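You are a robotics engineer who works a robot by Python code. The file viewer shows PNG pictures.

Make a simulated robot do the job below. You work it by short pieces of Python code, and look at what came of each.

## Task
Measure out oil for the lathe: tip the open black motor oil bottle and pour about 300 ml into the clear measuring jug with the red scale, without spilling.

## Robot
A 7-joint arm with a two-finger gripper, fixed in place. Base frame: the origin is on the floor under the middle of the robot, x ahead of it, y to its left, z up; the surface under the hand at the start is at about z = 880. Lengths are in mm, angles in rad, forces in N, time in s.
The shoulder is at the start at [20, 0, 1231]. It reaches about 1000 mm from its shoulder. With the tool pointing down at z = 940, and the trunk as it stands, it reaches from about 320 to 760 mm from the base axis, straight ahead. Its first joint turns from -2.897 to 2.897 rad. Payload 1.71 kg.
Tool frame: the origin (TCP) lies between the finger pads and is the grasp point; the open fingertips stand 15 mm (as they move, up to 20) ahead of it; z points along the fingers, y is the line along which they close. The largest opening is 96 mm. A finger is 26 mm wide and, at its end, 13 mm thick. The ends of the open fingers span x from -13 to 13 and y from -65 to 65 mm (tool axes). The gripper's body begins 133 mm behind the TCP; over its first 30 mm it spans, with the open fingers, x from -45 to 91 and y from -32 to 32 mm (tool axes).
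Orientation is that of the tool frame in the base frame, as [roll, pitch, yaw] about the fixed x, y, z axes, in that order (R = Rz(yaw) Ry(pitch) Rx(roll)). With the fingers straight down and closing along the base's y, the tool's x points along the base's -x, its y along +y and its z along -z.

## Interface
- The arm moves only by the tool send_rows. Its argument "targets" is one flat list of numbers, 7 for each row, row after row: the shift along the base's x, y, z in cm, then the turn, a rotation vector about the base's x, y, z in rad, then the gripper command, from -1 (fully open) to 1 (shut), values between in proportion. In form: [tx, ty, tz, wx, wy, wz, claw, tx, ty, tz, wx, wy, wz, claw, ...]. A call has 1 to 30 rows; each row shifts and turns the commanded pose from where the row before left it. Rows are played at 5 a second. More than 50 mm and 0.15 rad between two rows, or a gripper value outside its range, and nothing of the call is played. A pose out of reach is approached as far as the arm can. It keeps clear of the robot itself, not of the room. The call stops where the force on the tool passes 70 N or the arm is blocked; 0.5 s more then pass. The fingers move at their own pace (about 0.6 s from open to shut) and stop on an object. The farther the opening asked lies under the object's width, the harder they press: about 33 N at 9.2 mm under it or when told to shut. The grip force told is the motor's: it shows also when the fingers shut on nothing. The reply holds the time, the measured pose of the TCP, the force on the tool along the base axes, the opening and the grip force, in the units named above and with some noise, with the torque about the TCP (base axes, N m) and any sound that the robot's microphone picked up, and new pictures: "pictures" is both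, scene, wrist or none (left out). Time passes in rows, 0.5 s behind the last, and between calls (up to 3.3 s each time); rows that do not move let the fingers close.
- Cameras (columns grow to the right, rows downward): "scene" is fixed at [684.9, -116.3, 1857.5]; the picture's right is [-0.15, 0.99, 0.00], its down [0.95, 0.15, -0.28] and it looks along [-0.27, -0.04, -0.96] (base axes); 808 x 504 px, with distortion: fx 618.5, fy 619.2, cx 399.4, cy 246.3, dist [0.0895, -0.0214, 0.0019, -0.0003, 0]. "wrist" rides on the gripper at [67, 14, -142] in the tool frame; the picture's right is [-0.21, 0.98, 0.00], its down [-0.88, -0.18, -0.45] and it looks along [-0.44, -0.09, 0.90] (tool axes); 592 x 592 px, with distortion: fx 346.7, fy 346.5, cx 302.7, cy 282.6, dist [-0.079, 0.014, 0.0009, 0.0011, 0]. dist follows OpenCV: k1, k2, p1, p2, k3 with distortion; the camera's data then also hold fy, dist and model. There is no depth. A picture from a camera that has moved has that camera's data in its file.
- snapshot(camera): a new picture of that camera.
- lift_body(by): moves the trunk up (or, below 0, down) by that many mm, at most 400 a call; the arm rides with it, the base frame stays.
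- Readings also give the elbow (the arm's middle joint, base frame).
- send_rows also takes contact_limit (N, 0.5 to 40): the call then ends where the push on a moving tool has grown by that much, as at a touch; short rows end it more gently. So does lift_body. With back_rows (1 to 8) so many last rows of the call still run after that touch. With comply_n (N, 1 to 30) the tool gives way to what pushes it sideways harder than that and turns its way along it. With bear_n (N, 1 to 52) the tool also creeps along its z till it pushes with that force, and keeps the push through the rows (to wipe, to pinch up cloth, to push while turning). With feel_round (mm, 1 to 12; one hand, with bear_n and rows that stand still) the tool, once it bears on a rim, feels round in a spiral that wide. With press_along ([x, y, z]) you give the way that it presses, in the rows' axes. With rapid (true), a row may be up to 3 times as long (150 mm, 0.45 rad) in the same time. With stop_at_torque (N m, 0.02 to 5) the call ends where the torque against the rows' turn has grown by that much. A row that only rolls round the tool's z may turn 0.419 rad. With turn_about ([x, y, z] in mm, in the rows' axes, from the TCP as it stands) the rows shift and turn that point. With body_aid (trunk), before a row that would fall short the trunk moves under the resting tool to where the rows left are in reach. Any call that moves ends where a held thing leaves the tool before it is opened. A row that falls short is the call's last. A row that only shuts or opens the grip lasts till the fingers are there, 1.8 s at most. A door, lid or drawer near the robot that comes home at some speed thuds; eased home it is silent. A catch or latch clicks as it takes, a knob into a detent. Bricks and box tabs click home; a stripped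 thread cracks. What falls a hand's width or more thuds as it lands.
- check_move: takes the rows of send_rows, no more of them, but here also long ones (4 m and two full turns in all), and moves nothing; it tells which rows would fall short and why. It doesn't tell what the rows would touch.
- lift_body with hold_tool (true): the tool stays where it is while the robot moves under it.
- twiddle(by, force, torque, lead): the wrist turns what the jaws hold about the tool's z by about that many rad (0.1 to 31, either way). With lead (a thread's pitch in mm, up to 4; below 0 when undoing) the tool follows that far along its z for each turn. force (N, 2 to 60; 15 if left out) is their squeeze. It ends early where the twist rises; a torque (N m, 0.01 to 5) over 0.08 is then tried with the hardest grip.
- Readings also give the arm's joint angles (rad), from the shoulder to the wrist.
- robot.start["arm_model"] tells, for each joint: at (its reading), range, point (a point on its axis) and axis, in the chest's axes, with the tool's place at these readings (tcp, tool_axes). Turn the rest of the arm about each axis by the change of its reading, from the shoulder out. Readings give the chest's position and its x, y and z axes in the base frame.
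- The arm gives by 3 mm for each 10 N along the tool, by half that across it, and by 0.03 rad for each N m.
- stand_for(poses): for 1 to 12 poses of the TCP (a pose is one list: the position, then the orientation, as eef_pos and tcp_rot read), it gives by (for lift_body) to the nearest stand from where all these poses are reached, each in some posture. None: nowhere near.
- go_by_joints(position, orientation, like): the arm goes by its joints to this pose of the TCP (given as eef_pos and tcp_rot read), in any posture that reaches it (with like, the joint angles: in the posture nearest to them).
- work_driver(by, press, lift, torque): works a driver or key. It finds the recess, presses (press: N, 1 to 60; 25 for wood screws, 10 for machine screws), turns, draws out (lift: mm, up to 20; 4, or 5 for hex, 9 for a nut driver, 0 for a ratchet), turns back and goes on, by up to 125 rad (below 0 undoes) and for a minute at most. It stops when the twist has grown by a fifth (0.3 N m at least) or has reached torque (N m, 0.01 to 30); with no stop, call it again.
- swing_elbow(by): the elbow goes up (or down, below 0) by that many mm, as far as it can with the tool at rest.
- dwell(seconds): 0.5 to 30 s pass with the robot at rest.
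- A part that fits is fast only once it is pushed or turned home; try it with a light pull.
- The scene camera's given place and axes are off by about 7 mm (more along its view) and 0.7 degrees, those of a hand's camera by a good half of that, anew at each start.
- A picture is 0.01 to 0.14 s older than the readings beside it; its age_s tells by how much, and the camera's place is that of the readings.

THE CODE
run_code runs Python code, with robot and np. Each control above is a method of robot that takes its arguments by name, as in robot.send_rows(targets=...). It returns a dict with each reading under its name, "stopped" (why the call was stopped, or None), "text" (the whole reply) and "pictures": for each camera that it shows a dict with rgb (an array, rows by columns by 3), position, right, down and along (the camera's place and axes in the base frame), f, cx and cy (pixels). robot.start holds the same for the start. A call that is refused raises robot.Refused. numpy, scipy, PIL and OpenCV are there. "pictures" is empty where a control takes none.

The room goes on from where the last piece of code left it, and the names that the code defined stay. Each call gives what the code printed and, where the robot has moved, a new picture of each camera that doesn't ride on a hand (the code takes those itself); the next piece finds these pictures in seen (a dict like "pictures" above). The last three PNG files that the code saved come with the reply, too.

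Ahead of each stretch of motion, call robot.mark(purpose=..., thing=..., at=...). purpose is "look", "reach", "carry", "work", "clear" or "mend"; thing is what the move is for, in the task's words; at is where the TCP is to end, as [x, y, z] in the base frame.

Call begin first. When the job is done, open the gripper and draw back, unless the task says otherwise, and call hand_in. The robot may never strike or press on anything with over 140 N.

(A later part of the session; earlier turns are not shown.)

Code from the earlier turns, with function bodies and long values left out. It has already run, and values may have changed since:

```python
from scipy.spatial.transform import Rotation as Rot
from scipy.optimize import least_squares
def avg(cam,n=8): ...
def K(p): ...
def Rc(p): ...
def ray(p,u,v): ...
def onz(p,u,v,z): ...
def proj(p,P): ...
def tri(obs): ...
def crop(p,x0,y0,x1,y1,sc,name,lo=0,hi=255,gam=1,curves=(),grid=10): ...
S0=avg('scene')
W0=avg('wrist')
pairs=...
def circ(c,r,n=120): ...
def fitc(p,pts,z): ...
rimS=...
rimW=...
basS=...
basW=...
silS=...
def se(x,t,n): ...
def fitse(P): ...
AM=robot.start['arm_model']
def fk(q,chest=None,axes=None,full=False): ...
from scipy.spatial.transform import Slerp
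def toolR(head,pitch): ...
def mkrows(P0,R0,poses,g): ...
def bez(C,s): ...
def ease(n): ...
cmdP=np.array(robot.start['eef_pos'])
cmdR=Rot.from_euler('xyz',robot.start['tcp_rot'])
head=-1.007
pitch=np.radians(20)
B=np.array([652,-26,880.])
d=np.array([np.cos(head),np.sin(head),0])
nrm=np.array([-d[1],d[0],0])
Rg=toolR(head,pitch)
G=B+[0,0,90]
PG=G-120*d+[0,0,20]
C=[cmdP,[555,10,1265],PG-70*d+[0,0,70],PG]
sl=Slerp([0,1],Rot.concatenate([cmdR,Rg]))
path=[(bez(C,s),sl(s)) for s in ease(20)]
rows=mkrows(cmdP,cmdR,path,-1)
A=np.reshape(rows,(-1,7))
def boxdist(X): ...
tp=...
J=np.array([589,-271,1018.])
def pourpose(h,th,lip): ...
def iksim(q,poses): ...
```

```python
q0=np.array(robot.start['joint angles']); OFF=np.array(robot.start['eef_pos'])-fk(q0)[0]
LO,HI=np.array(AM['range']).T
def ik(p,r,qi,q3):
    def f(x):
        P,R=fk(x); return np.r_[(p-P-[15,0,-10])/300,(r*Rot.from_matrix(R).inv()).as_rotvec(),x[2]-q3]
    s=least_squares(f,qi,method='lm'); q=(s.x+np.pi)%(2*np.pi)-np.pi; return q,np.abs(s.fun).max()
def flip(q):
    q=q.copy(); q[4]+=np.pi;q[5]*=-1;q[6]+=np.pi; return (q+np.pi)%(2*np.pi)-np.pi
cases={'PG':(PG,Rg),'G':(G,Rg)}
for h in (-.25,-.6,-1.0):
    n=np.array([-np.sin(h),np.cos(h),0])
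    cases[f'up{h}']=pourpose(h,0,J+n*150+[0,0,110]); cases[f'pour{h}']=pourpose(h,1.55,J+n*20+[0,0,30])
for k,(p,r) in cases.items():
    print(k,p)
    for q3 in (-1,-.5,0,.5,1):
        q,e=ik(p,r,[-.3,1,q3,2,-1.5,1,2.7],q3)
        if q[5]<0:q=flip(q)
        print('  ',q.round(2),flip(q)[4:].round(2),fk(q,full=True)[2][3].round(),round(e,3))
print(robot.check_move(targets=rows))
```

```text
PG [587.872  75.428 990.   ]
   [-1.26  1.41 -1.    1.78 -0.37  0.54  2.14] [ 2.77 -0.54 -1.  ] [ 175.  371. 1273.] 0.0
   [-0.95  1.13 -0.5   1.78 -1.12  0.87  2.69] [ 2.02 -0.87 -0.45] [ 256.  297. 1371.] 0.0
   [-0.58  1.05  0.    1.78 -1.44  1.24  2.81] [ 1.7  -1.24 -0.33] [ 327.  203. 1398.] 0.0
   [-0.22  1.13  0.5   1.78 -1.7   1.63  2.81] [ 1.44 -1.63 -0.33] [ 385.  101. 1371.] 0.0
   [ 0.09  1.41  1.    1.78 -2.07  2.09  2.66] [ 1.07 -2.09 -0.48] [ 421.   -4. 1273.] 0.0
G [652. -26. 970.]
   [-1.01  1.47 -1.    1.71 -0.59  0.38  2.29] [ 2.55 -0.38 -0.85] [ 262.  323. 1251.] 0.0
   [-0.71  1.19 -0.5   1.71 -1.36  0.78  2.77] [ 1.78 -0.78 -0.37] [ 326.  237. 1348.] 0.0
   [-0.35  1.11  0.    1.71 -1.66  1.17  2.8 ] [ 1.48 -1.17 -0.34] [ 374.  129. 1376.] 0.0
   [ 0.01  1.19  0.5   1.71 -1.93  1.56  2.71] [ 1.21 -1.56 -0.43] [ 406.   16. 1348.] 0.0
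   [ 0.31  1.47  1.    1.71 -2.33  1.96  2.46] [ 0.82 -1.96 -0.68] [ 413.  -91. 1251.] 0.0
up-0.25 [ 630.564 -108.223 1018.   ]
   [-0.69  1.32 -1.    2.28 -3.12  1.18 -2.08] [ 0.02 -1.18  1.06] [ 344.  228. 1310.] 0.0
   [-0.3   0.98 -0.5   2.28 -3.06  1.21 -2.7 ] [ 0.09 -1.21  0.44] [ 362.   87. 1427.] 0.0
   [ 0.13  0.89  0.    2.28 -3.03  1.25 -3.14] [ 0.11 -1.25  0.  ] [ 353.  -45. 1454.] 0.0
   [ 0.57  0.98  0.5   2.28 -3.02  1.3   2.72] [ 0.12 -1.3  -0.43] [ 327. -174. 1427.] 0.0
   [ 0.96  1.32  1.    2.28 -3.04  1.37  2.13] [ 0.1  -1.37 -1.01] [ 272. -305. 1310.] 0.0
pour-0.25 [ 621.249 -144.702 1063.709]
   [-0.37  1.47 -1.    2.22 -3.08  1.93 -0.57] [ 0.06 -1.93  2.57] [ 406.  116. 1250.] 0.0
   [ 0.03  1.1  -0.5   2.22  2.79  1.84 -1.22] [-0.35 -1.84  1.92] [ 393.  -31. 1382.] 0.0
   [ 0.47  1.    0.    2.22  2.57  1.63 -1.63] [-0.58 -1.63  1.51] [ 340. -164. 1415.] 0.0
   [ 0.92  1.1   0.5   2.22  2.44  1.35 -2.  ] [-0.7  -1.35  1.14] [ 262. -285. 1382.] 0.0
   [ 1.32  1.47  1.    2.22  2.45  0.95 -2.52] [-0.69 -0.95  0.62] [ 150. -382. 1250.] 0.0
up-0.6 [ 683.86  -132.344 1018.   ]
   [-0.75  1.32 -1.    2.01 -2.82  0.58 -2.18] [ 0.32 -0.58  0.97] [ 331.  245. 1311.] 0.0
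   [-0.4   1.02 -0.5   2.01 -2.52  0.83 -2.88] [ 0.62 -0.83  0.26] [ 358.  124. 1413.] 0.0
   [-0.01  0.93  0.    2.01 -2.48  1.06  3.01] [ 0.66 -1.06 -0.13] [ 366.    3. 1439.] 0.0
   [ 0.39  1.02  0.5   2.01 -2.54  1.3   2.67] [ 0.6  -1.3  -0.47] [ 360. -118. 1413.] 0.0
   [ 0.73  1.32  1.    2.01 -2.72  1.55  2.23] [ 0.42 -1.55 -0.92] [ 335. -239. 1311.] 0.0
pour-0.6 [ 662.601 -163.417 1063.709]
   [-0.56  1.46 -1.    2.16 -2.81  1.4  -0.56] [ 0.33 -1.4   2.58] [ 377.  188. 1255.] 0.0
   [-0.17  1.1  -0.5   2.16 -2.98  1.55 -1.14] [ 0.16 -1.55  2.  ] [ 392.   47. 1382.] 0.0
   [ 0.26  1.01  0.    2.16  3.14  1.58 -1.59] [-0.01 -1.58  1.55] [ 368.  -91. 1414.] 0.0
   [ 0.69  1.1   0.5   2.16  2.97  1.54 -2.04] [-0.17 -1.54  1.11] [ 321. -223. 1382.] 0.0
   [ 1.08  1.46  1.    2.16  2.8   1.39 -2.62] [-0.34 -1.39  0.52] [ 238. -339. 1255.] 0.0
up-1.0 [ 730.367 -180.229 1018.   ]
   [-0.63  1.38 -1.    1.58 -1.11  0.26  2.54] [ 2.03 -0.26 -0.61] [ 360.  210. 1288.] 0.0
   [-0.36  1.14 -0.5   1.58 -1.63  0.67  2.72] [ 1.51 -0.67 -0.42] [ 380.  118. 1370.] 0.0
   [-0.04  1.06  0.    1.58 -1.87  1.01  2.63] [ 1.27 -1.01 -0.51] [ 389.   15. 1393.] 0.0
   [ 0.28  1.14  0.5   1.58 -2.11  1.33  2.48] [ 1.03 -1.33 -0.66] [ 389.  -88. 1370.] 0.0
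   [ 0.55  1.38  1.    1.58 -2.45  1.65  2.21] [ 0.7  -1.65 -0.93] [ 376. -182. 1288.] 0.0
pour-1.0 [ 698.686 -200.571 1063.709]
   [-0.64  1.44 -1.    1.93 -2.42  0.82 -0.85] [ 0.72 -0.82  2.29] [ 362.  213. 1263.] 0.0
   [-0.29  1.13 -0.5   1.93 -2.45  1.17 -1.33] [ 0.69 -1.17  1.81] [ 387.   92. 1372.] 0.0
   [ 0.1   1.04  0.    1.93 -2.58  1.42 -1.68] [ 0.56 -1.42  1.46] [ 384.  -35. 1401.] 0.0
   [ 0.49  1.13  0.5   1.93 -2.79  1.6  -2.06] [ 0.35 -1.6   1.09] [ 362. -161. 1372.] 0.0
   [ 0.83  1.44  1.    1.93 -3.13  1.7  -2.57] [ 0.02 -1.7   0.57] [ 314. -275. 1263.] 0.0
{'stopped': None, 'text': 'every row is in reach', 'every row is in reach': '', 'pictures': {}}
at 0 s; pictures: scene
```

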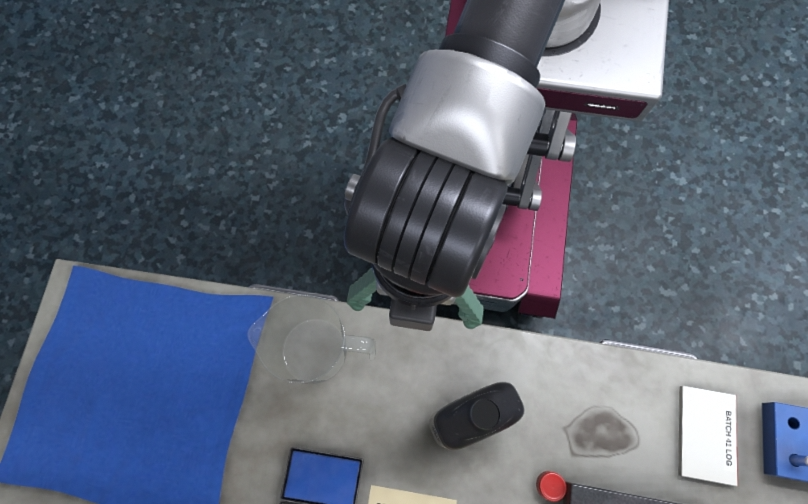

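```python
for tgt,pt in ((PG,20),(G-150*d+[0,0,100],28),(G-150*d+[0,0,150],35),(G-150*d+[0,0,200],45)):
  for q3 in (-.7,-.4,0):
    r=toolR(head,np.radians(pt))
    q,e=ik(tgt,r,[-.9,1,q3,1.8,2,-.9,-.4],q3)
    if q[5]>0:q=flip(q)
    tr=[]
    for s in np.linspace(0,1,21):
        P,R=fk(q0+(q-q0)*s); P=P+OFF; a=cmdP;u=(tgt-a)/np.linalg.norm(tgt-a)
        tr.append([*P,np.linalg.norm(np.cross(P-a,u)),min(boxdist(P+R@t) for t in tp)])
    tr=np.array(tr); print(tgt.round(),pt,q.round(2),'dev',tr[:,3].max().round(),'minz',tr[:,2].min().round(),'clear',tr[:,4].min().round(),'mid',tr[10,:3].round())
```

```text
[588.  75. 990.] 20 [-1.08  1.22 -0.7   1.78  2.23 -0.72 -0.58] dev 186.0 minz 971.0 clear 7.0 mid [ 746.  150. 1053.]
[588.  75. 990.] 20 [-0.87  1.1  -0.4   1.78  1.94 -0.95 -0.41] dev 208.0 minz 983.0 clear 9.0 mid [ 761.  145. 1086.]
[588.  75. 990.] 20 [-0.58  1.05  0.    1.78  1.7  -1.24 -0.33] dev 231.0 minz 987.0 clear 3.0 mid [ 782.  134. 1112.]
[ 572.  101. 1070.] 28 [-1.11  0.95 -0.7   1.85  2.31 -0.75 -0.81] dev 199.0 minz 1067.0 clear 26.0 mid [ 750.  160. 1137.]
[ 572.  101. 1070.] 28 [-0.9   0.85 -0.4   1.85  2.06 -0.93 -0.64] dev 215.0 minz 1069.0 clear 30.0 mid [ 758.  158. 1163.]
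[ 572.  101. 1070.] 28 [-0.61  0.81  0.    1.85  1.85 -1.16 -0.53] dev 232.0 minz 1069.0 clear 29.0 mid [ 771.  152. 1183.]
[ 572.  101. 1120.] 35 [-1.07  0.78 -0.7   1.85  2.4  -0.77 -1.02] dev 211.0 minz 1119.0 clear 30.0 mid [ 760.  151. 1201.]
[ 572.  101. 1120.] 35 [-0.87  0.7  -0.4   1.85  2.17 -0.91 -0.85] dev 222.0 minz 1119.0 clear 33.0 mid [ 763.  151. 1222.]
[ 572.  101. 1120.] 35 [-0.58  0.66  0.    1.85  1.98 -1.1  -0.73] dev 234.0 minz 1119.0 clear 33.0 mid [ 770.  148. 1237.]
[ 572.  101. 1170.] 45 [-1.02  0.62 -0.7   1.79  2.59 -0.82 -1.32] dev 235.0 minz 1169.0 clear 69.0 mid [ 776.  132. 1278.]
[ 572.  101. 1170.] 45 [-0.82  0.55 -0.4   1.79  2.38 -0.91 -1.16] dev 241.0 minz 1169.0 clear 71.0 mid [ 774.  135. 1293.]
[ 572.  101. 1170.] 45 [-0.52  0.52  0.    1.79  2.19 -1.05 -1.02] dev 248.0 minz 1169.0 clear 70.0 mid [ 777.  135. 1303.]
at 0 s; pictures: none, as the robot has not moved
```

```python
for tgt,pt in ((G-190*d+[0,0,80],20),(G-190*d+[0,0,120],25),(G-170*d+[0,0,130]+25*nrm,25),(G-210*d+[0,0,120],25)):
  for q3 in (-.85,-.7,-.55):
    r=toolR(head,np.radians(pt))
    q,e=ik(tgt,r,[-.9,1,q3,1.8,2,-.9,-.4],q3)
    if q[5]>0:q=flip(q)
    tr=[]
    for s in np.linspace(0,1,21):
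        P,R=fk(q0+(q-q0)*s); P=P+OFF; a=cmdP;u=(tgt-a)/np.linalg.norm(tgt-a)
        tr.append([*P,np.linalg.norm(np.cross(P-a,u)),min(boxdist(P+R@t) for t in tp)])
    tr=np.array(tr); print(tgt.round(),pt,q.round(2),'dev',tr[:,3].max().round(),'minz',tr[:,2].min().round(),'clear',tr[:,4].min().round(),'xmax',tr[tr[:,0].argmax(),:3].round(),'ymax',tr[tr[:,1].argmax(),:3].round())
print(proj(W0,[[939,259,900],[939,259,1000],[939,259,1100],[850,259,1000],[780,200,1050],[750,160,1150]]))
```

```text
[ 550.  135. 1050.] 20 [-1.3   1.16 -0.85  1.81  2.51 -0.77 -0.84] dev 207.0 minz 1032.0 clear 44.0 xmax [ 748.  185. 1086.] ymax [ 744.  192. 1058.]
[ 550.  135. 1050.] 20 [-1.21  1.08 -0.7   1.81  2.33 -0.86 -0.7 ] dev 215.0 minz 1038.0 clear 52.0 xmax [ 752.  187. 1105.] ymax [ 747.  196. 1076.]
[ 550.  135. 1050.] 20 [-1.11  1.02 -0.55  1.81  2.19 -0.96 -0.6 ] dev 224.0 minz 1042.0 clear 61.0 xmax [ 756.  187. 1121.] ymax [ 752.  198. 1092.]
[ 550.  135. 1090.] 25 [-1.28  1.01 -0.85  1.84  2.5  -0.78 -0.93] dev 211.0 minz 1084.0 clear 50.0 xmax [ 753.  185. 1122.] ymax [ 750.  187. 1111.]
[ 550.  135. 1090.] 25 [-1.19  0.94 -0.7   1.84  2.34 -0.86 -0.81] dev 218.0 minz 1087.0 clear 56.0 xmax [ 755.  189. 1139.] ymax [ 751.  191. 1127.]
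[ 550.  135. 1090.] 25 [-1.09  0.88 -0.55  1.84  2.21 -0.94 -0.72] dev 225.0 minz 1088.0 clear 59.0 xmax [ 758.  190. 1153.] ymax [ 754.  193. 1141.]
[ 582.  131. 1100.] 25 [-1.22  1.02 -0.85  1.75  2.51 -0.79 -1.  ] dev 200.0 minz 1099.0 clear 38.0 xmax [ 776.  168. 1140.] ymax [ 774.  169. 1131.]
[ 582.  131. 1100.] 25 [-1.13  0.95 -0.7   1.75  2.34 -0.87 -0.88] dev 206.0 minz 1099.0 clear 41.0 xmax [ 777.  172. 1156.] ymax [ 775.  175. 1146.]
[ 582.  131. 1100.] 25 [-1.04  0.89 -0.55  1.75  2.22 -0.95 -0.79] dev 213.0 minz 1099.0 clear 43.0 xmax [ 779.  174. 1170.] ymax [ 777.  177. 1160.]
[ 540.  151. 1090.] 25 [-1.32  1.01 -0.85  1.82  2.54 -0.81 -0.95] dev 222.0 minz 1086.0 clear 65.0 xmax [ 754.  197. 1125.] ymax [ 750.  199. 1114.]
[ 540.  151. 1090.] 25 [-1.23  0.94 -0.7   1.82  2.38 -0.89 -0.82] dev 228.0 minz 1088.0 clear 72.0 xmax [ 755.  201. 1142.] ymax [ 751.  204. 1130.]
[ 540.  151. 1090.] 25 [-1.13  0.89 -0.55  1.82  2.25 -0.97 -0.73] dev 234.0 minz 1088.0 clear 75.0 xmax [ 758.  195. 1167.] ymax [ 753.  206. 1144.]
[[546.122 330.824]
 [583.11  365.671]
 [632.594 412.713]
 [592.699 320.151]
 [585.146 304.49 ]
 [620.763 336.452]]
at 0 s; pictures: none, as the robot has not moved
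```

```python
def sm(x,a,b):
    t=np.clip((x-a)/(b-a),0,1); return t*t*(3-2*t)
N=26; T=np.arange(1,N+1)/N
C=[cmdP,[520,-60,1170],PG-120*d+[0,0,60],PG]
path=[(bez(C,sm(t,0,1)),toolR(head*sm(t,.36,1),np.radians(90-70*sm(t,0,.62)))) for t in T]
rows=mkrows(cmdP,cmdR,path,-1); A=np.reshape(rows,(-1,7))
print(np.linalg.norm(A[:,:3],axis=1).max(),np.linalg.norm(A[:,3:6],axis=1).max())
print([round(min(boxdist(p+r.apply(t)) for t in tp)) for p,r in path])
Q=iksim(q0,path); print(np.c_[np.array([p for p,r in path]).round(),Q.round(2)])
print(robot.check_move(targets=rows)['text'])
for a in (2.2,-2.2):
    print(a,robot.check_move(targets=rows+[0,0,0,*(Rg.apply([0,0,a])),-1])['text'])
old=mkrows(cmdP,cmdR,[(PG,Rg)],-1)
for a in (2.2,-2.2):
    print('old',a,robot.check_move(targets=old+[0,0,0,*(Rg.apply([0,0,a])),-1])['text'])
```

```text
2.700755457650033 0.11319997160302006
[161, 157, 152, 144, 135, 123, 109, 94, 81, 71, 68, 64, 50, 44, 46, 51, 55, 58, 59, 58, 55, 52, 48, 44, 42, 41]
[[ 563.   -123.   1272.      0.19    0.41   -0.05    1.4     0.03    1.31   -0.25]
 [ 561.   -120.   1268.      0.19    0.38   -0.05    1.46    0.03    1.25   -0.25]
 [ 559.   -116.   1262.      0.2     0.34   -0.05    1.55    0.05    1.14   -0.26]
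 [ 555.   -109.   1254.      0.2     0.29   -0.04    1.66    0.06    1.01   -0.26]
 [ 552.   -101.   1243.      0.2     0.24   -0.03    1.79    0.09    0.85   -0.28]
 [ 548.    -89.   1231.      0.2     0.19   -0.01    1.92    0.13    0.67   -0.3 ]
 [ 545.    -76.   1217.      0.21    0.15    0.01    2.06    0.2     0.46   -0.35]
 [ 541.    -60.   1202.      0.25    0.12    0.09    2.2     0.35    0.24   -0.48]
 [ 538.    -42.   1186.      0.74    0.15    0.67    2.33    0.69   -0.03   -0.81]
 [ 536.    -22.   1168.      0.97    0.27    1.02    2.44    0.56   -0.34   -0.68]
 [ 535.     -2.   1151.      0.88    0.4     1.04    2.54    0.53   -0.66   -0.63]
 [ 535.     18.   1133.      0.72    0.54    0.99    2.59    0.54   -0.98   -0.59]
 [ 535.     38.   1115.      0.54    0.68    0.93    2.61    0.58   -1.28   -0.55]
 [ 537.     56.   1098.      0.38    0.81    0.88    2.58    0.63   -1.52   -0.5 ]
 [ 540.     71.   1082.      0.26    0.91    0.85    2.53    0.71   -1.67   -0.45]
 [ 544.     84.   1066.      0.17    0.99    0.84    2.45    0.8    -1.77   -0.42]
 [ 548.     93.   1052.      0.11    1.05    0.85    2.36    0.89   -1.82   -0.4 ]
 [ 554.     98.   1039.      0.07    1.11    0.85    2.26    0.96   -1.85   -0.39]
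 [ 559.    100.   1027.      0.04    1.15    0.85    2.17    1.03   -1.88   -0.38]
 [ 565.     99.   1017.      0.02    1.19    0.85    2.09    1.08   -1.9    -0.38]
 [ 571.     96.   1009.      0.01    1.22    0.85    2.01    1.12   -1.91   -0.38]
 [ 576.     91.   1002.      0.      1.25    0.85    1.94    1.16   -1.92   -0.38]
 [ 581.     85.    997.     -0.      1.27    0.85    1.88    1.19   -1.93   -0.38]
 [ 585.     80.    993.     -0.      1.28    0.84    1.84    1.21   -1.94   -0.39]
 [ 587.     77.    991.      0.      1.29    0.84    1.81    1.22   -1.94   -0.39]
 [ 588.     75.    990.      0.      1.3     0.84    1.8     1.22   -1.94   -0.39]]
every row is in reach
2.2 every row is in reach
-2.2 every row is in reach
old 2.2 would fall short: row 2 (row 2: joint 2, 7 at its end (1 is at the shoulder); short by 2.0 mm and 0.175 rad; another posture of the arm reaches the last pose; with body_aid the robot looks for a place from which the rows are in reach)
old -2.2 every row is in reach
at 0 s; pictures: scene
```

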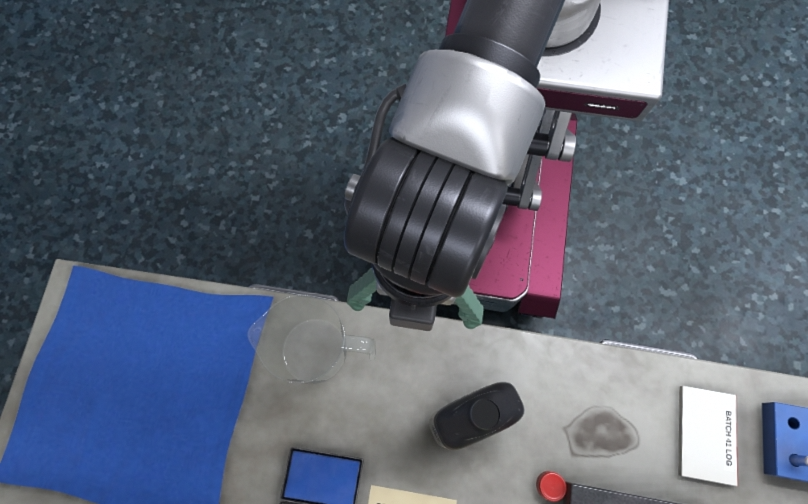

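```python
best=[]
for y1 in (-20,10,30,50):
  for pe in (.7,.8):
    C=[cmdP,[545,y1,1215],PG-95*d+[0,0,70],PG]
    path=[(bez(C,sm(t,0,1)),toolR(head*sm(t,.40,1),np.radians(90-70*sm(t,0,pe)))) for t in T]
    Q=iksim(q0,path)
    print(y1,pe,'clear',round(min(min(boxdist(p+r.apply(t)) for t in tp) for p,r in path)),'maxstep',np.abs(np.diff(Q,axis=0)).max(0).round(2),'q4',Q[:,3].max().round(2),'end',Q[-1].round(2))
```

```text
-20 0.7 clear 32 maxstep [0.09 0.12 0.04 0.12 0.14 0.25 0.03] q4 2.53 end [-0.44  1.06  0.2   1.8   1.6  -1.39 -0.3 ]
-20 0.8 clear 31 maxstep [0.3  0.12 0.26 0.11 0.2  0.21 0.13] q4 2.46 end [-0.87  1.09 -0.38  1.8   1.93 -0.96 -0.4 ]
10 0.7 clear 33 maxstep [0.22 0.11 0.17 0.12 0.17 0.23 0.1 ] q4 2.52 end [-0.69  1.05 -0.14  1.8   1.78 -1.14 -0.34]
10 0.8 clear 33 maxstep [0.36 0.13 0.33 0.11 0.27 0.2  0.19] q4 2.45 end [-1.01  1.16 -0.58  1.8   2.1  -0.81 -0.49]
30 0.7 clear 34 maxstep [0.31 0.12 0.27 0.12 0.18 0.23 0.17] q4 2.51 end [-0.84  1.08 -0.34  1.8   1.9  -0.99 -0.38]
30 0.8 clear 33 maxstep [0.39 0.15 0.37 0.11 0.49 0.2  0.39] q4 2.45 end [-1.09  1.21 -0.69  1.8   2.22 -0.73 -0.57]
50 0.7 clear 35 maxstep [0.38 0.13 0.35 0.12 0.21 0.23 0.23] q4 2.5 end [-0.97  1.13 -0.52  1.8   2.04 -0.86 -0.45]
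50 0.8 clear 34 maxstep [0.41 0.28 0.4  0.11 0.21 0.33 0.26] q4 2.44 end [-1.43  1.94 -1.54  1.8   0.96  0.75  1.07]
at 0 s; pictures: none, as the robot has not moved
```

```python
C=[cmdP,[545,-14,1215],PG-103*d+[0,0,70],PG]
path=[(bez(C,sm(t,0,1)),toolR(head*sm(t,.40,1),np.radians(90-70*sm(t,0,.72)))) for t in T]
rows=mkrows(cmdP,cmdR,path,-1)
ok=all(robot.check_move(targets=rows+[0,0,0,*(Rg.apply([0,0,a])),-1])['text'].startswith('every') for a in (2.2,-2.2))
print(ok, iksim(q0,path)[-1])
def go(path,g,**kw):
    global cmdP,cmdR
    r=robot.send_rows(targets=mkrows(cmdP,cmdR,path,g),**kw)
    if r['stopped'] is None: cmdP,cmdR=np.array(path[-1][0],float),path[-1][1]
    else: cmdP,cmdR=np.array(r['eef_pos']),Rot.from_euler('xyz',r['tcp_rot'])
    return r
def err(r): return np.array(r['eef_pos'])-cmdP,(Rot.from_euler('xyz',r['tcp_rot'])*cmdR.inv()).as_rotvec()
if ok:
    robot.mark(purpose='reach',thing='black motor oil bottle',at=[float(v) for v in G])
    r1=go(path,-1); print(r1['text'],err(r1))
    W1=avg('wrist'); S1=avg('scene')
    crop(W1,0,0,592,592,2,'a.png',gam=.8,grid=50)
```

```text
True [-0.619  1.045 -0.039  1.797  1.723 -1.216 -0.321]
t: 6.2
eef_pos: [587.2, 76.2, 991.8]
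tcp_rot: [-3.139, 1.221, 2.142]
contact_force: [1.0, -0.7, -0.4]
ft_torque: [-0.03, 0.02, -0.03]
gripper_width: 96.1
grip_force: 0.0
joint angles: [-0.609, 1.047, -0.023, 1.796, 1.703, -1.234, -0.302]
elbow: [322.5, 209.5, 1399.4]
joints allow a turn about the tool's z of: [4.014, -2.618]
trunk travel left (down, up): [-311.0, 75.0]
chest position: [19.7, 0.4, 1230.7]
chest axes: [[0.9999, -0.0001, -0.0166], [0.0001, 1.0, 0.0], [0.0166, 0.0, 0.9999]] (array([-0.672,  0.772,  1.8  ]), array([0.   , 0.001, 0.005]))
at 6 s; pictures: scene, a.png
```

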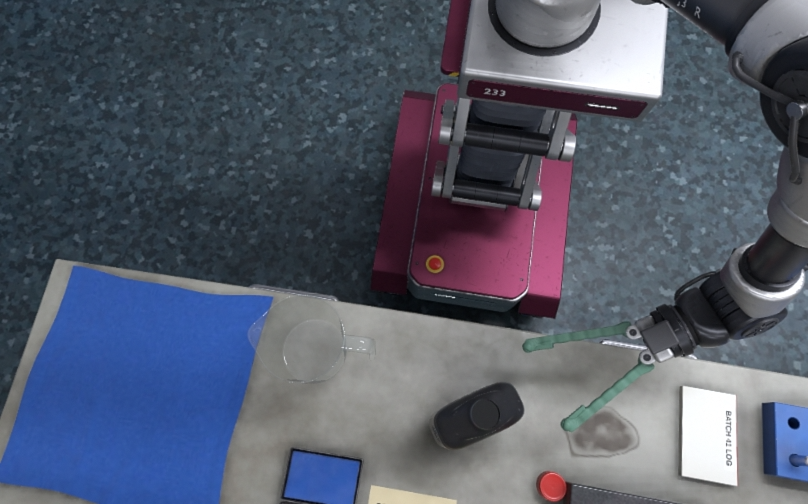

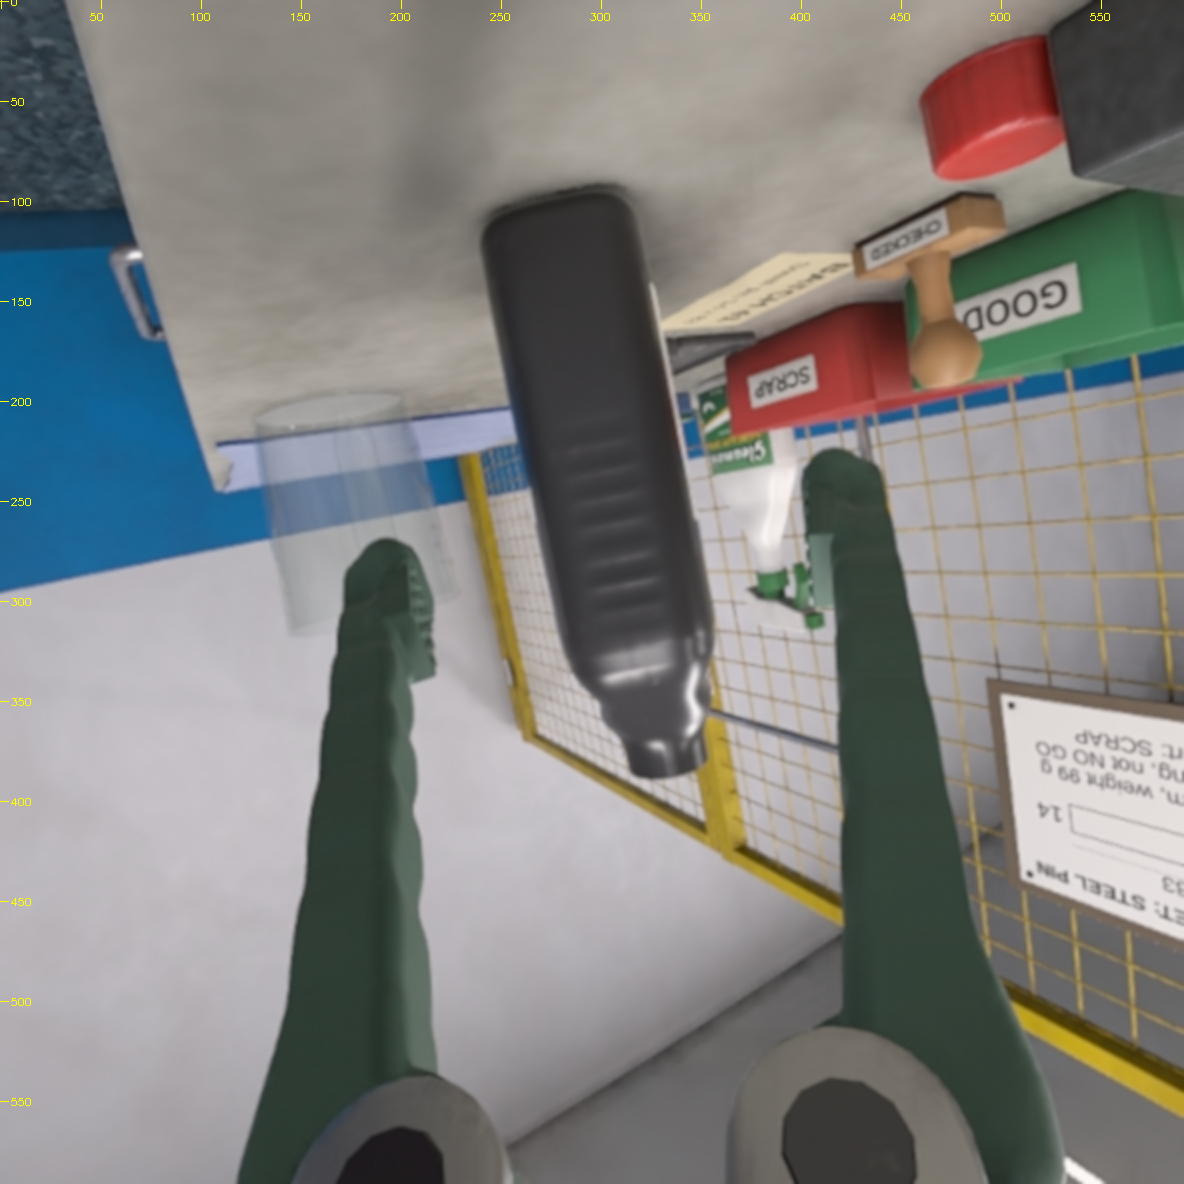

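```python
for i in range(2):
    r=robot.dwell(seconds=1); print(r['text'])
r1b=r
W1=avg('wrist'); S1=avg('scene')
crop(S1,505,300,695,445,7,'a.png')
crop(W1,215,75,385,405,4,'b.png',gam=.7)
crop(W1,105,180,255,330,8,'c.png',lo=60,hi=220)
print(W1['position'],Rc(W1))
```

```text
t: 7.2
eef_pos: [587.2, 76.3, 991.8]
tcp_rot: [-3.139, 1.221, 2.142]
contact_force: [-0.5, -0.4, -0.7]
mean force: [-0.15, -0.05, 0.02]
ft_torque: [0.03, -0.01, 0.02]
gripper_width: 96.1
grip_force: 0.0
joint angles: [-0.609, 1.049, -0.023, 1.796, 1.705, -1.234, -0.302]
elbow: [322.5, 209.5, 1399.4]
trunk travel left (down, up): [-311.0, 75.0]
chest position: [19.7, 0.5, 1230.7]
chest axes: [[0.9999, -0.0001, -0.0167], [0.0001, 1.0, -0.0001], [0.0167, 0.0001, 0.9999]]
t: 8.2
eef_pos: [587.2, 76.3, 991.8]
tcp_rot: [-3.139, 1.221, 2.142]
contact_force: [-0.1, -0.1, 0.6]
mean force: [0.17, -0.11, -0.04]
ft_torque: [-0.01, -0.01, 0.02]
gripper_width: 96.1
grip_force: 0.0
joint angles: [-0.609, 1.047, -0.023, 1.796, 1.705, -1.234, -0.302]
elbow: [322.5, 209.5, 1399.4]
trunk travel left (down, up): [-311.0, 75.0]
chest position: [19.7, 0.4, 1230.7]
chest axes: [[0.9999, -0.0001, -0.0167], [0.0001, 1.0, -0.0001], [0.0167, 0.0001, 0.9999]]
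[513.7 216.5 976.3] [[ 0.864  0.466  0.193]
 [-0.218  0.001  0.976]
 [ 0.454 -0.885  0.103]]
at 8 s; pictures: scene, a.png, b.png, c.png
```

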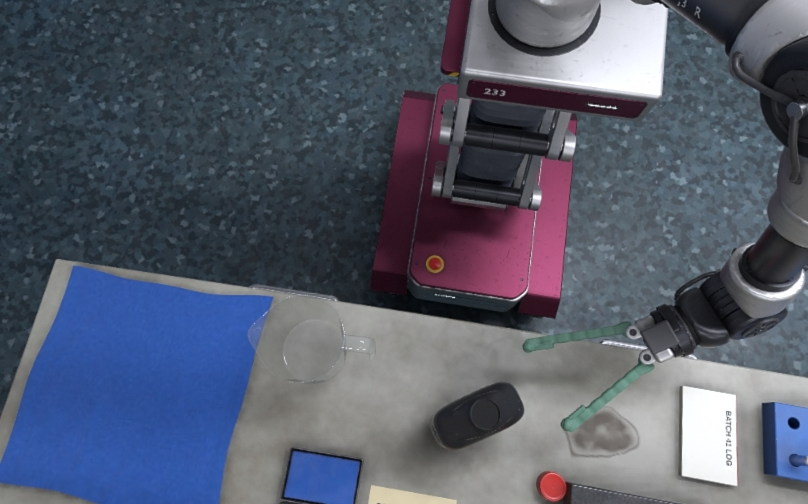

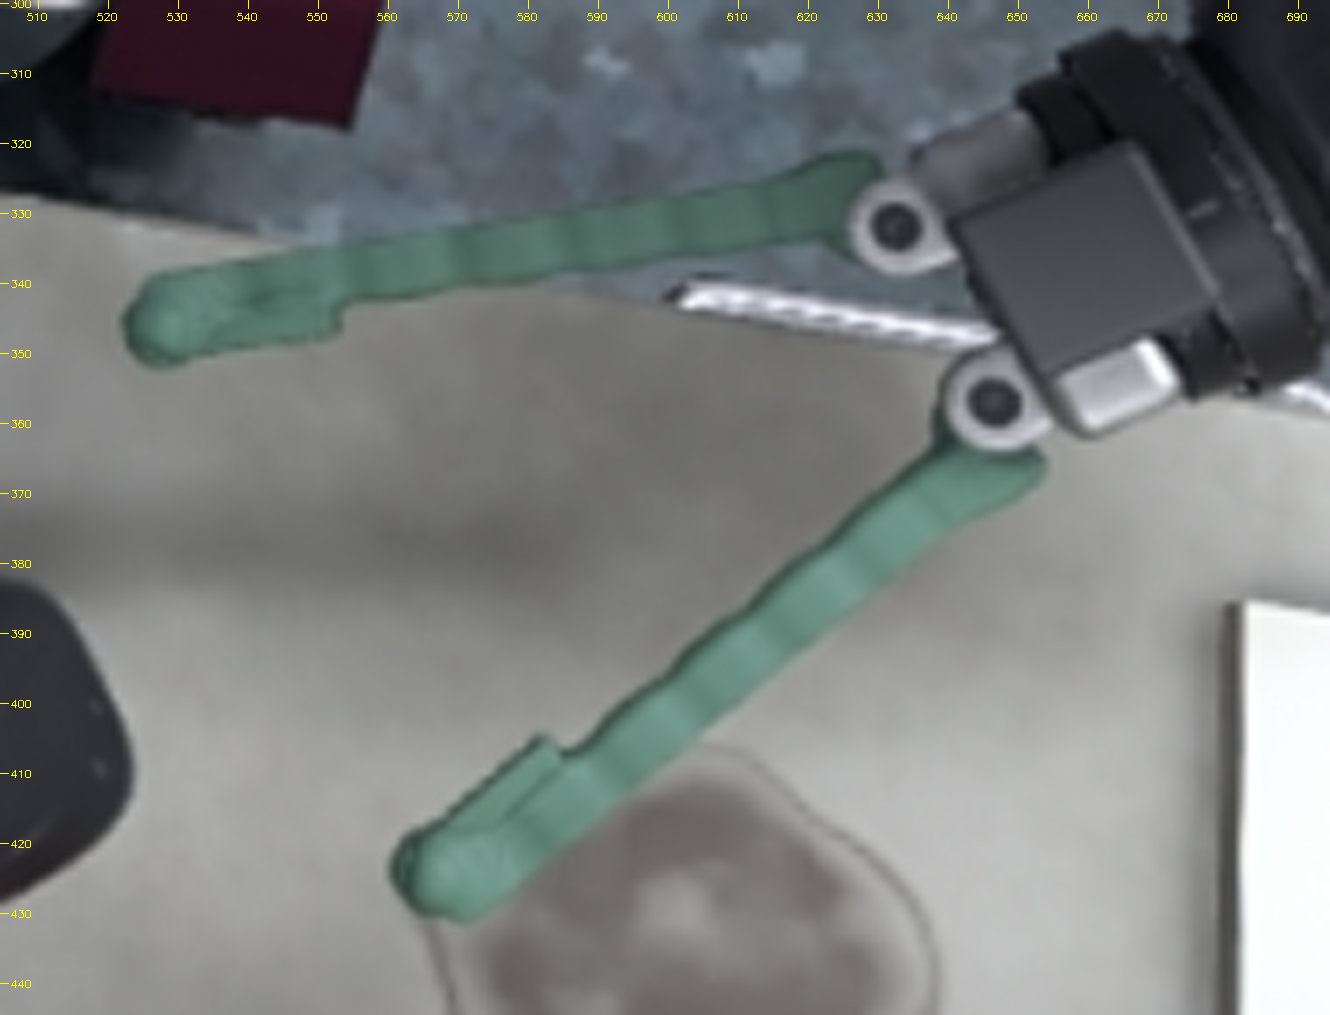

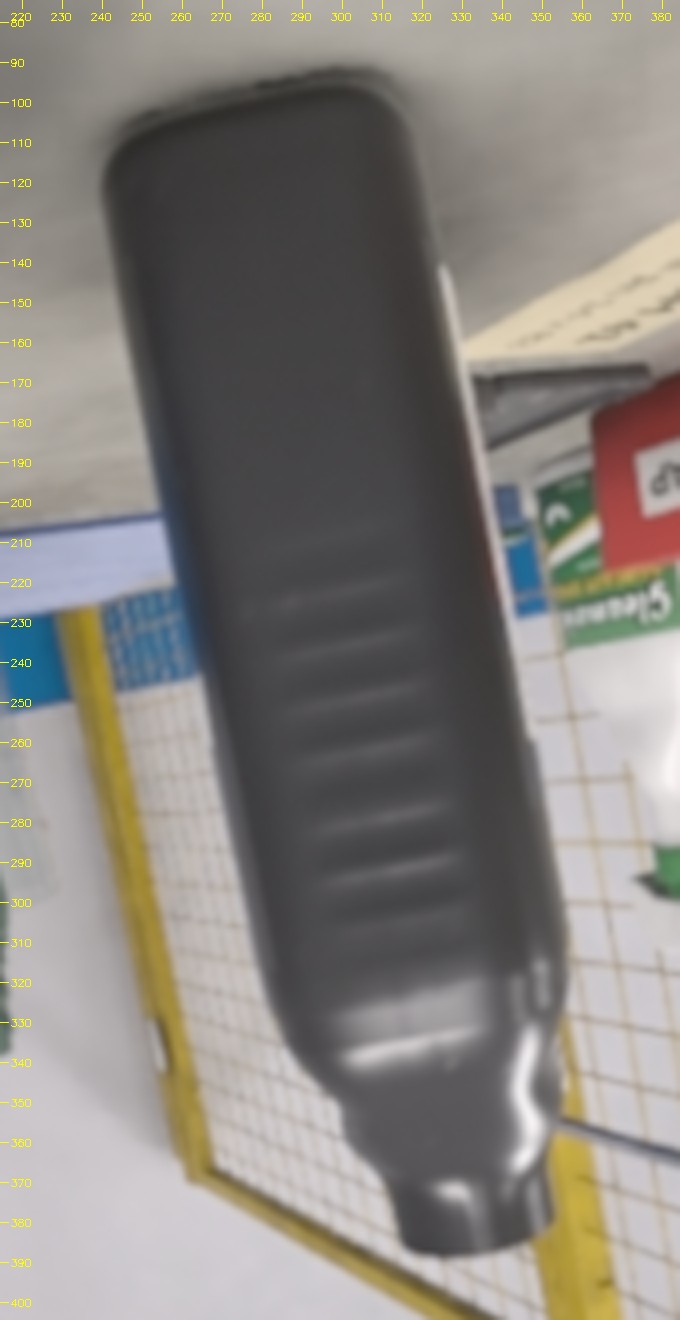

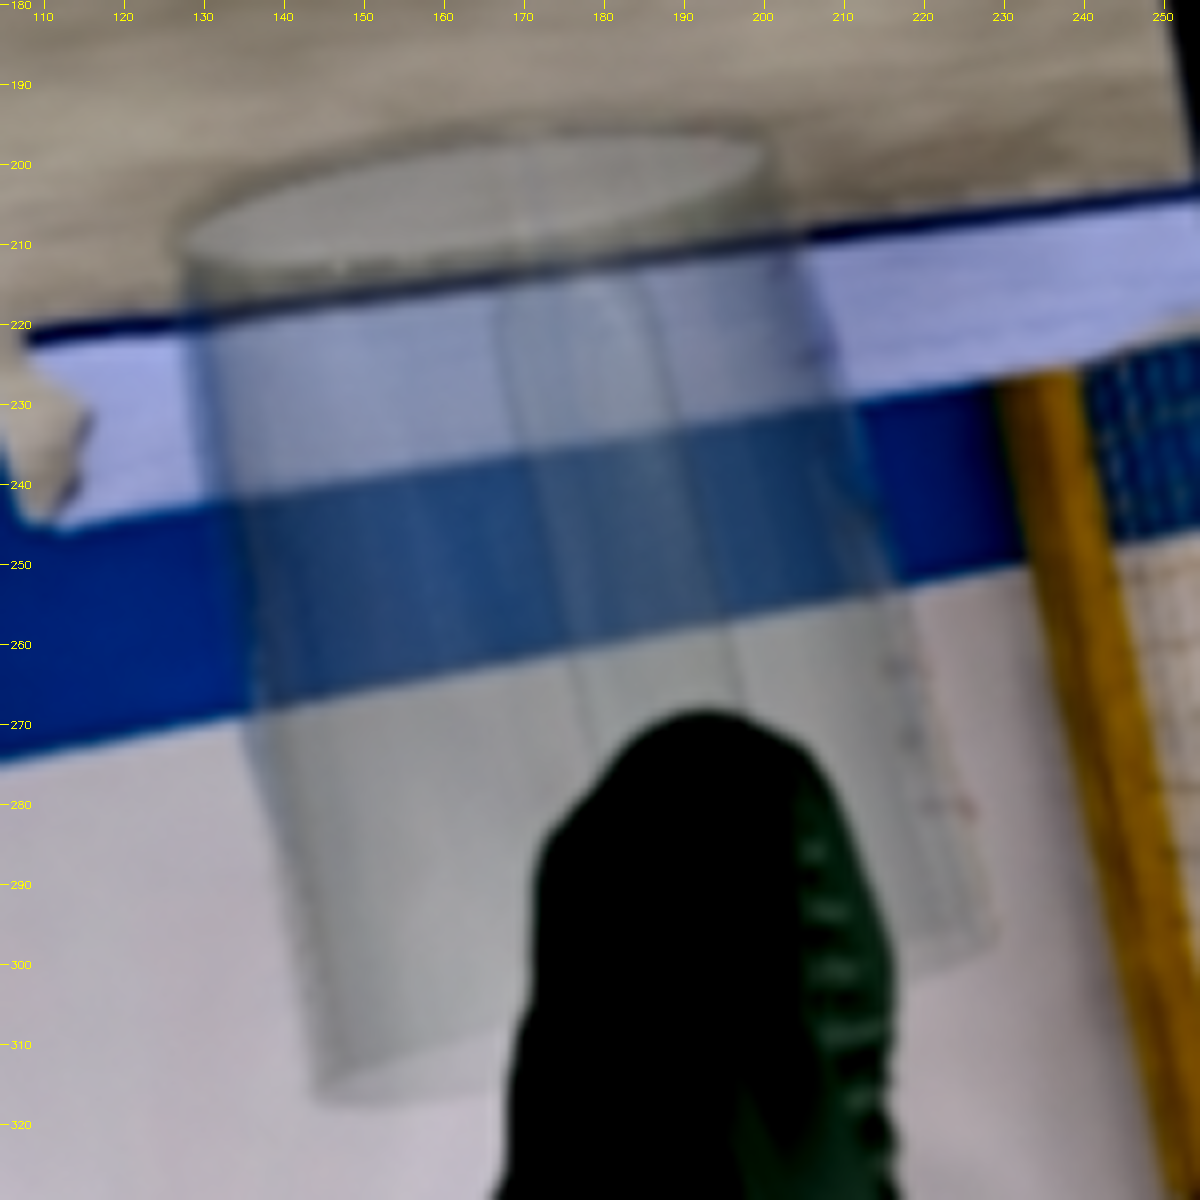

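```python
def pose(r): return np.array(r['eef_pos']),Rot.from_euler('xyz',r['tcp_rot'])
P1,R1=pose(r1b)
def corr(p,c):
    q=dict(p); R=Rc(p); q['position']=np.array(p['position'])+R.T@c[:3]
    R=Rot.from_rotvec(c[3:]).as_matrix()@R; q['right'],q['down'],q['along']=R; return q
def ontool(p,u,v,P,R,x=0):
    o=R.inv().apply(np.array(p['position'])-P); dd=R.inv().apply(ray(p,u,v)); return o+dd*(x-o[0])/dd[0]
for n,(u,v,x) in {'pivA':(632.8,332,-12),'pivB':(646.7,357,-12),'tipA':(522,346,0),'tipB':(562,428,0),'padA_rear':(553,347.5,0),'padA_front':(532,351,0),'padB_rear':(582,404.5,8),'padB_front':(566,418,8),'shA':(555,343,0),'shA2':(580,339,0),'shA3':(618,334,0),'shB':(587,406,10),'shB2':(610,387.5,10),'shB3':(637,364,10)}.items():
    print(n,ontool(S1,u,v,P1,R1,x))
from scipy.spatial import ConvexHull
def sd(poly,pts):
    poly=poly[ConvexHull(poly).vertices]; a=poly;b=np.roll(poly,-1,0);e=b-a;n=np.c_[e[:,1],-e[:,0]];n/=np.linalg.norm(n,axis=1)[:,None]+1e-12
    return np.array([np.max(np.sum((np.array(q)-a)*n,1)) for q in pts])
tt=np.linspace(0,2*np.pi,200,endpoint=False)
jugW1=[(128,220),(130.5,243),(135,269),(139.5,290),(143.7,314),(150,317.7),(163,317),(221,301.3),(226.5,288),(216.5,251),(211,230),(204.5,210),(190,196),(170,196.3),(150,200),(135,205.5)]
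botW1=[(241,130),(247,163),(255,202),(263.5,244),(273,290),(320,122),(324.5,141),(335,187),(343,229),(353,290)]
neckW1=[(312.5,376),(314,383),(322,388),(332,388),(342,386),(349,383),(352.3,375),(351.3,368)]
botW0=[(350,207),(365,193),(380,179),(402,175),(412,182.5),(346,231),(351,243)]
neckS=[(469.7,414),(499.7,414),(484,397.8),(485,429.7),(474,403),(495,402.7),(474,424.5),(495.5,424.5)]
prs={k:v for k,v in pairs.items()}
def model(x,show=False):
    cw,cs=x[:6],x[6:12]; zt=x[12]; jx,jy,jz,rt,rb=x[13:18]; bx,by,ba,bb,bh,zs,zn,rn=x[18:26]
    w0,w1,s0=corr(W0,cw),corr(W1,cw),corr(S0,cs)
    res={}
    res['prior']=np.r_[cw[:3]/3,cw[3:]/.005,cs[:3]/[5,5,9],cs[3:]/.009,(zt-880)/4]*.6
    top=circ([jx,jy,jz],rt); bas=circ([jx,jy,zt+2],rb)
    res['rim']=np.r_[sd(proj(s0,top),rimS),sd(proj(w0,top),rimW)]
    res['bas']=np.r_[sd(proj(s0,bas),basS),sd(proj(w0,bas),basW)]*.6
    res['jug1']=sd(proj(w1,np.r_[circ([jx,jy,jz+.5],rt+.7),circ([jx,jy,zt+1],rb+.7)]),jugW1)
    S=se([bx,by,ba,bb,bh],tt,3.9); body=np.r_[np.c_[S,np.full(200,zt+6)],np.c_[S,np.full(200,zs)]]
    res['botS']=sd(proj(s0,body[200:]),silS); res['botW1']=sd(proj(w1,body),botW1); res['botW0']=sd(proj(w0,body),botW0)*.6
    neck=np.r_[circ([bx,by,zn],rn),circ([bx,by,zn-30],rn)]
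    res['neck']=np.r_[sd(proj(w1,neck),neckW1),sd(proj(s0,neck[:120]),neckS)]
    e=[]
    for k,(a,b) in prs.items():
        if k in('card','stain','stain2'): e+=list((onz(s0,*a,zt)-onz(w0,*b,zt))[:2]*.5)
        else: e.append(np.dot(np.array(s0['position'])-w0['position'],(lambda c:c/np.linalg.norm(c))(np.cross(ray(s0,*a),ray(w0,*b))))*.5)
    res['pairs']=np.array(e)
    res['fing']=np.array([ontool(s0,632.8,332,P1,R1,-12)[1]+ontool(s0,646.7,357,P1,R1,-12)[1]])*.5
    if show:
        for k,v in res.items(): print(k,v.round(1))
    return np.concatenate(list(res.values()))
x0=np.r_[np.zeros(12),880,589,-271,1018,59,48.5,652,-26,58,28.5,-1.007,1020,1085,18]
sol=least_squares(model,x0,x_scale=np.r_[[1]*3,[.002]*3,[1]*3,[.002]*3,[1]*10,.01,1,1,1],diff_step=None)
X=sol.x; model(X,True); print(X[:6],X[6:12],X[12:18],X[18:])
print(np.sqrt(np.diag(np.linalg.inv(sol.jac.T@sol.jac)))*.6)
```

```text
pivA [ -12.      -7.81  -121.628]
pivB [ -12.      26.784 -121.516]
tipA [  0.    -50.014  16.667]
tipB [ 0.    67.158 17.615]
padA_rear [  0.    -31.074 -20.449]
padA_front [  0.    -38.361   7.344]
padB_rear [  8.     50.738 -19.459]
padB_front [ 8.    58.447  7.782]
shA [  0.    -35.365 -25.641]
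shA2 [  0.    -26.697 -57.771]
shA3 [   0.     -12.791 -104.34 ]
shB [ 10.     55.036 -24.279]
shB2 [ 10.     45.004 -62.284]
shB3 [  10.      31.284 -107.17 ]
prior [-0.3  0.2 -0.3 -0.2 -0.5 -0.8 -0.2 -0.2  0.3 -0.5  0.1 -0.2  0.7]
rim [ 0.8  0.1  0.  -0.4 -0.5  0.3  0.6  0.5  0.8  0.3 -0.1  0.2 -0.3 -0.1  0.2 -0.6  0.1  0.8  0.1  0.1  0.4 -0.3 -1.  -0.2  0.3 -0.  -0.7  0.8  0.5
 -0. ]
bas [-0.1  0.1 -0.1 -0.4 -0.5  0.4  0.8  0.4  0.4 -0.6 -0.1  0.3  0.3 -0.7  0.4  0.4  0.2 -0.2  0.2 -0.   0.1  0.1  0.2  0.  -0.1 -0.5]
jug1 [-0.5  0.7  0.5 -0.6 -0.9 -0.5  0.6 -0.5 -1.4 -0.5  0.2 -0.3 -0.2  0.5  0.2 -0.9]
botS [ 0.2 -0.1 -0.4 -0.1  0.   0.1  0.1  0.1  0.2  0.1  0.1  0.3  0.3  0.1  0.3 -0.4 -0.5 -0.5 -0.3 -0.5 -0.4 -0.1 -0.4 -0.2 -0.   0.1]
botW1 [-0.9  0.   0.2  0.5  0.7 -1.  -0.1  1.5  1.4 -0.4]
botW0 [-0.3 -0.4 -0.  -0.  -0.7 -0.3 -0.5]
neck [-0.7 -0.8 -0.3 -0.2  0.2  0.4 -1.1 -0.8  0.8  0.5  0.5  1.2 -0.1  0.4  1.1  0.3]
pairs [ 0.4  0.2  0.1 -0.1  0.2  0.7  0.3  0.1  0.8 -0.   0.1]
fing [-0.]
[-1.262  0.787 -1.459 -0.002 -0.004 -0.006] [-1.89  -1.853  4.203 -0.008  0.002 -0.003] [ 884.489  584.739 -269.901 1024.271   57.876   48.166] [ 647.026  -23.983   57.34    28.547   -1.012 1026.977 1089.278   16.998]
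[0.831 1.466 2.4   0.003 0.002 0.001 2.407 2.539 4.533 0.003 0.003 0.002 1.462 1.038 1.337 1.016 0.378 0.386 0.566 1.161 0.456 0.21  0.006 3.041
 0.932 0.202]
at 8 s; pictures: none, as the robot has not moved
```

```python
B=np.array([647.0,-24.0,884.]); head=-1.012; d=np.array([np.cos(head),np.sin(head),0]); nrm=np.array([-d[1],d[0],0])
Rg=toolR(head,pitch); G=B+[0,0,87]+Rg.apply([0,0,12])
C=[cmdP,G-85*d+[0,0,12],G-40*d+[0,0,3],G]; sl=Slerp([0,1],Rot.concatenate([cmdR,Rg]))
robot.mark(purpose='reach',thing='black motor oil bottle',at=[float(v) for v in G])
r2=go([(bez(C,s),sl(s)) for s in ease(10)],-1); print(G,r2['text'],err(r2))
W2=avg('wrist',4); S2=avg('scene',4)
crop(W2,0,0,592,592,2,'a.png',gam=.8,grid=50)
crop(S2,410,340,620,480,6,'b.png',gam=.8)
```

```text
[652.978 -33.561 966.896] t: 10.7
eef_pos: [651.5, -31.6, 968.3]
tcp_rot: [-3.133, 1.224, 2.135]
contact_force: [-0.1, -0.1, -0.4]
ft_torque: [-0.02, 0.02, 0.0]
gripper_width: 96.1
grip_force: 0.1
joint angles: [-0.435, 1.119, -0.124, 1.724, 1.534, -1.086, -0.304]
elbow: [364.4, 155.0, 1374.8]
joints allow a turn about the tool's z of: [3.316, -2.618]
trunk travel left (down, up): [-311.0, 75.0]
chest position: [19.8, 0.4, 1230.7]
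chest axes: [[0.9999, -0.0001, -0.0167], [0.0001, 1.0, 0.0], [0.0167, 0.0, 0.9999]] (array([-1.478,  1.961,  1.404]), array([-0.003,  0.001, -0.003]))
at 11 s; pictures: scene, a.png, b.png
```

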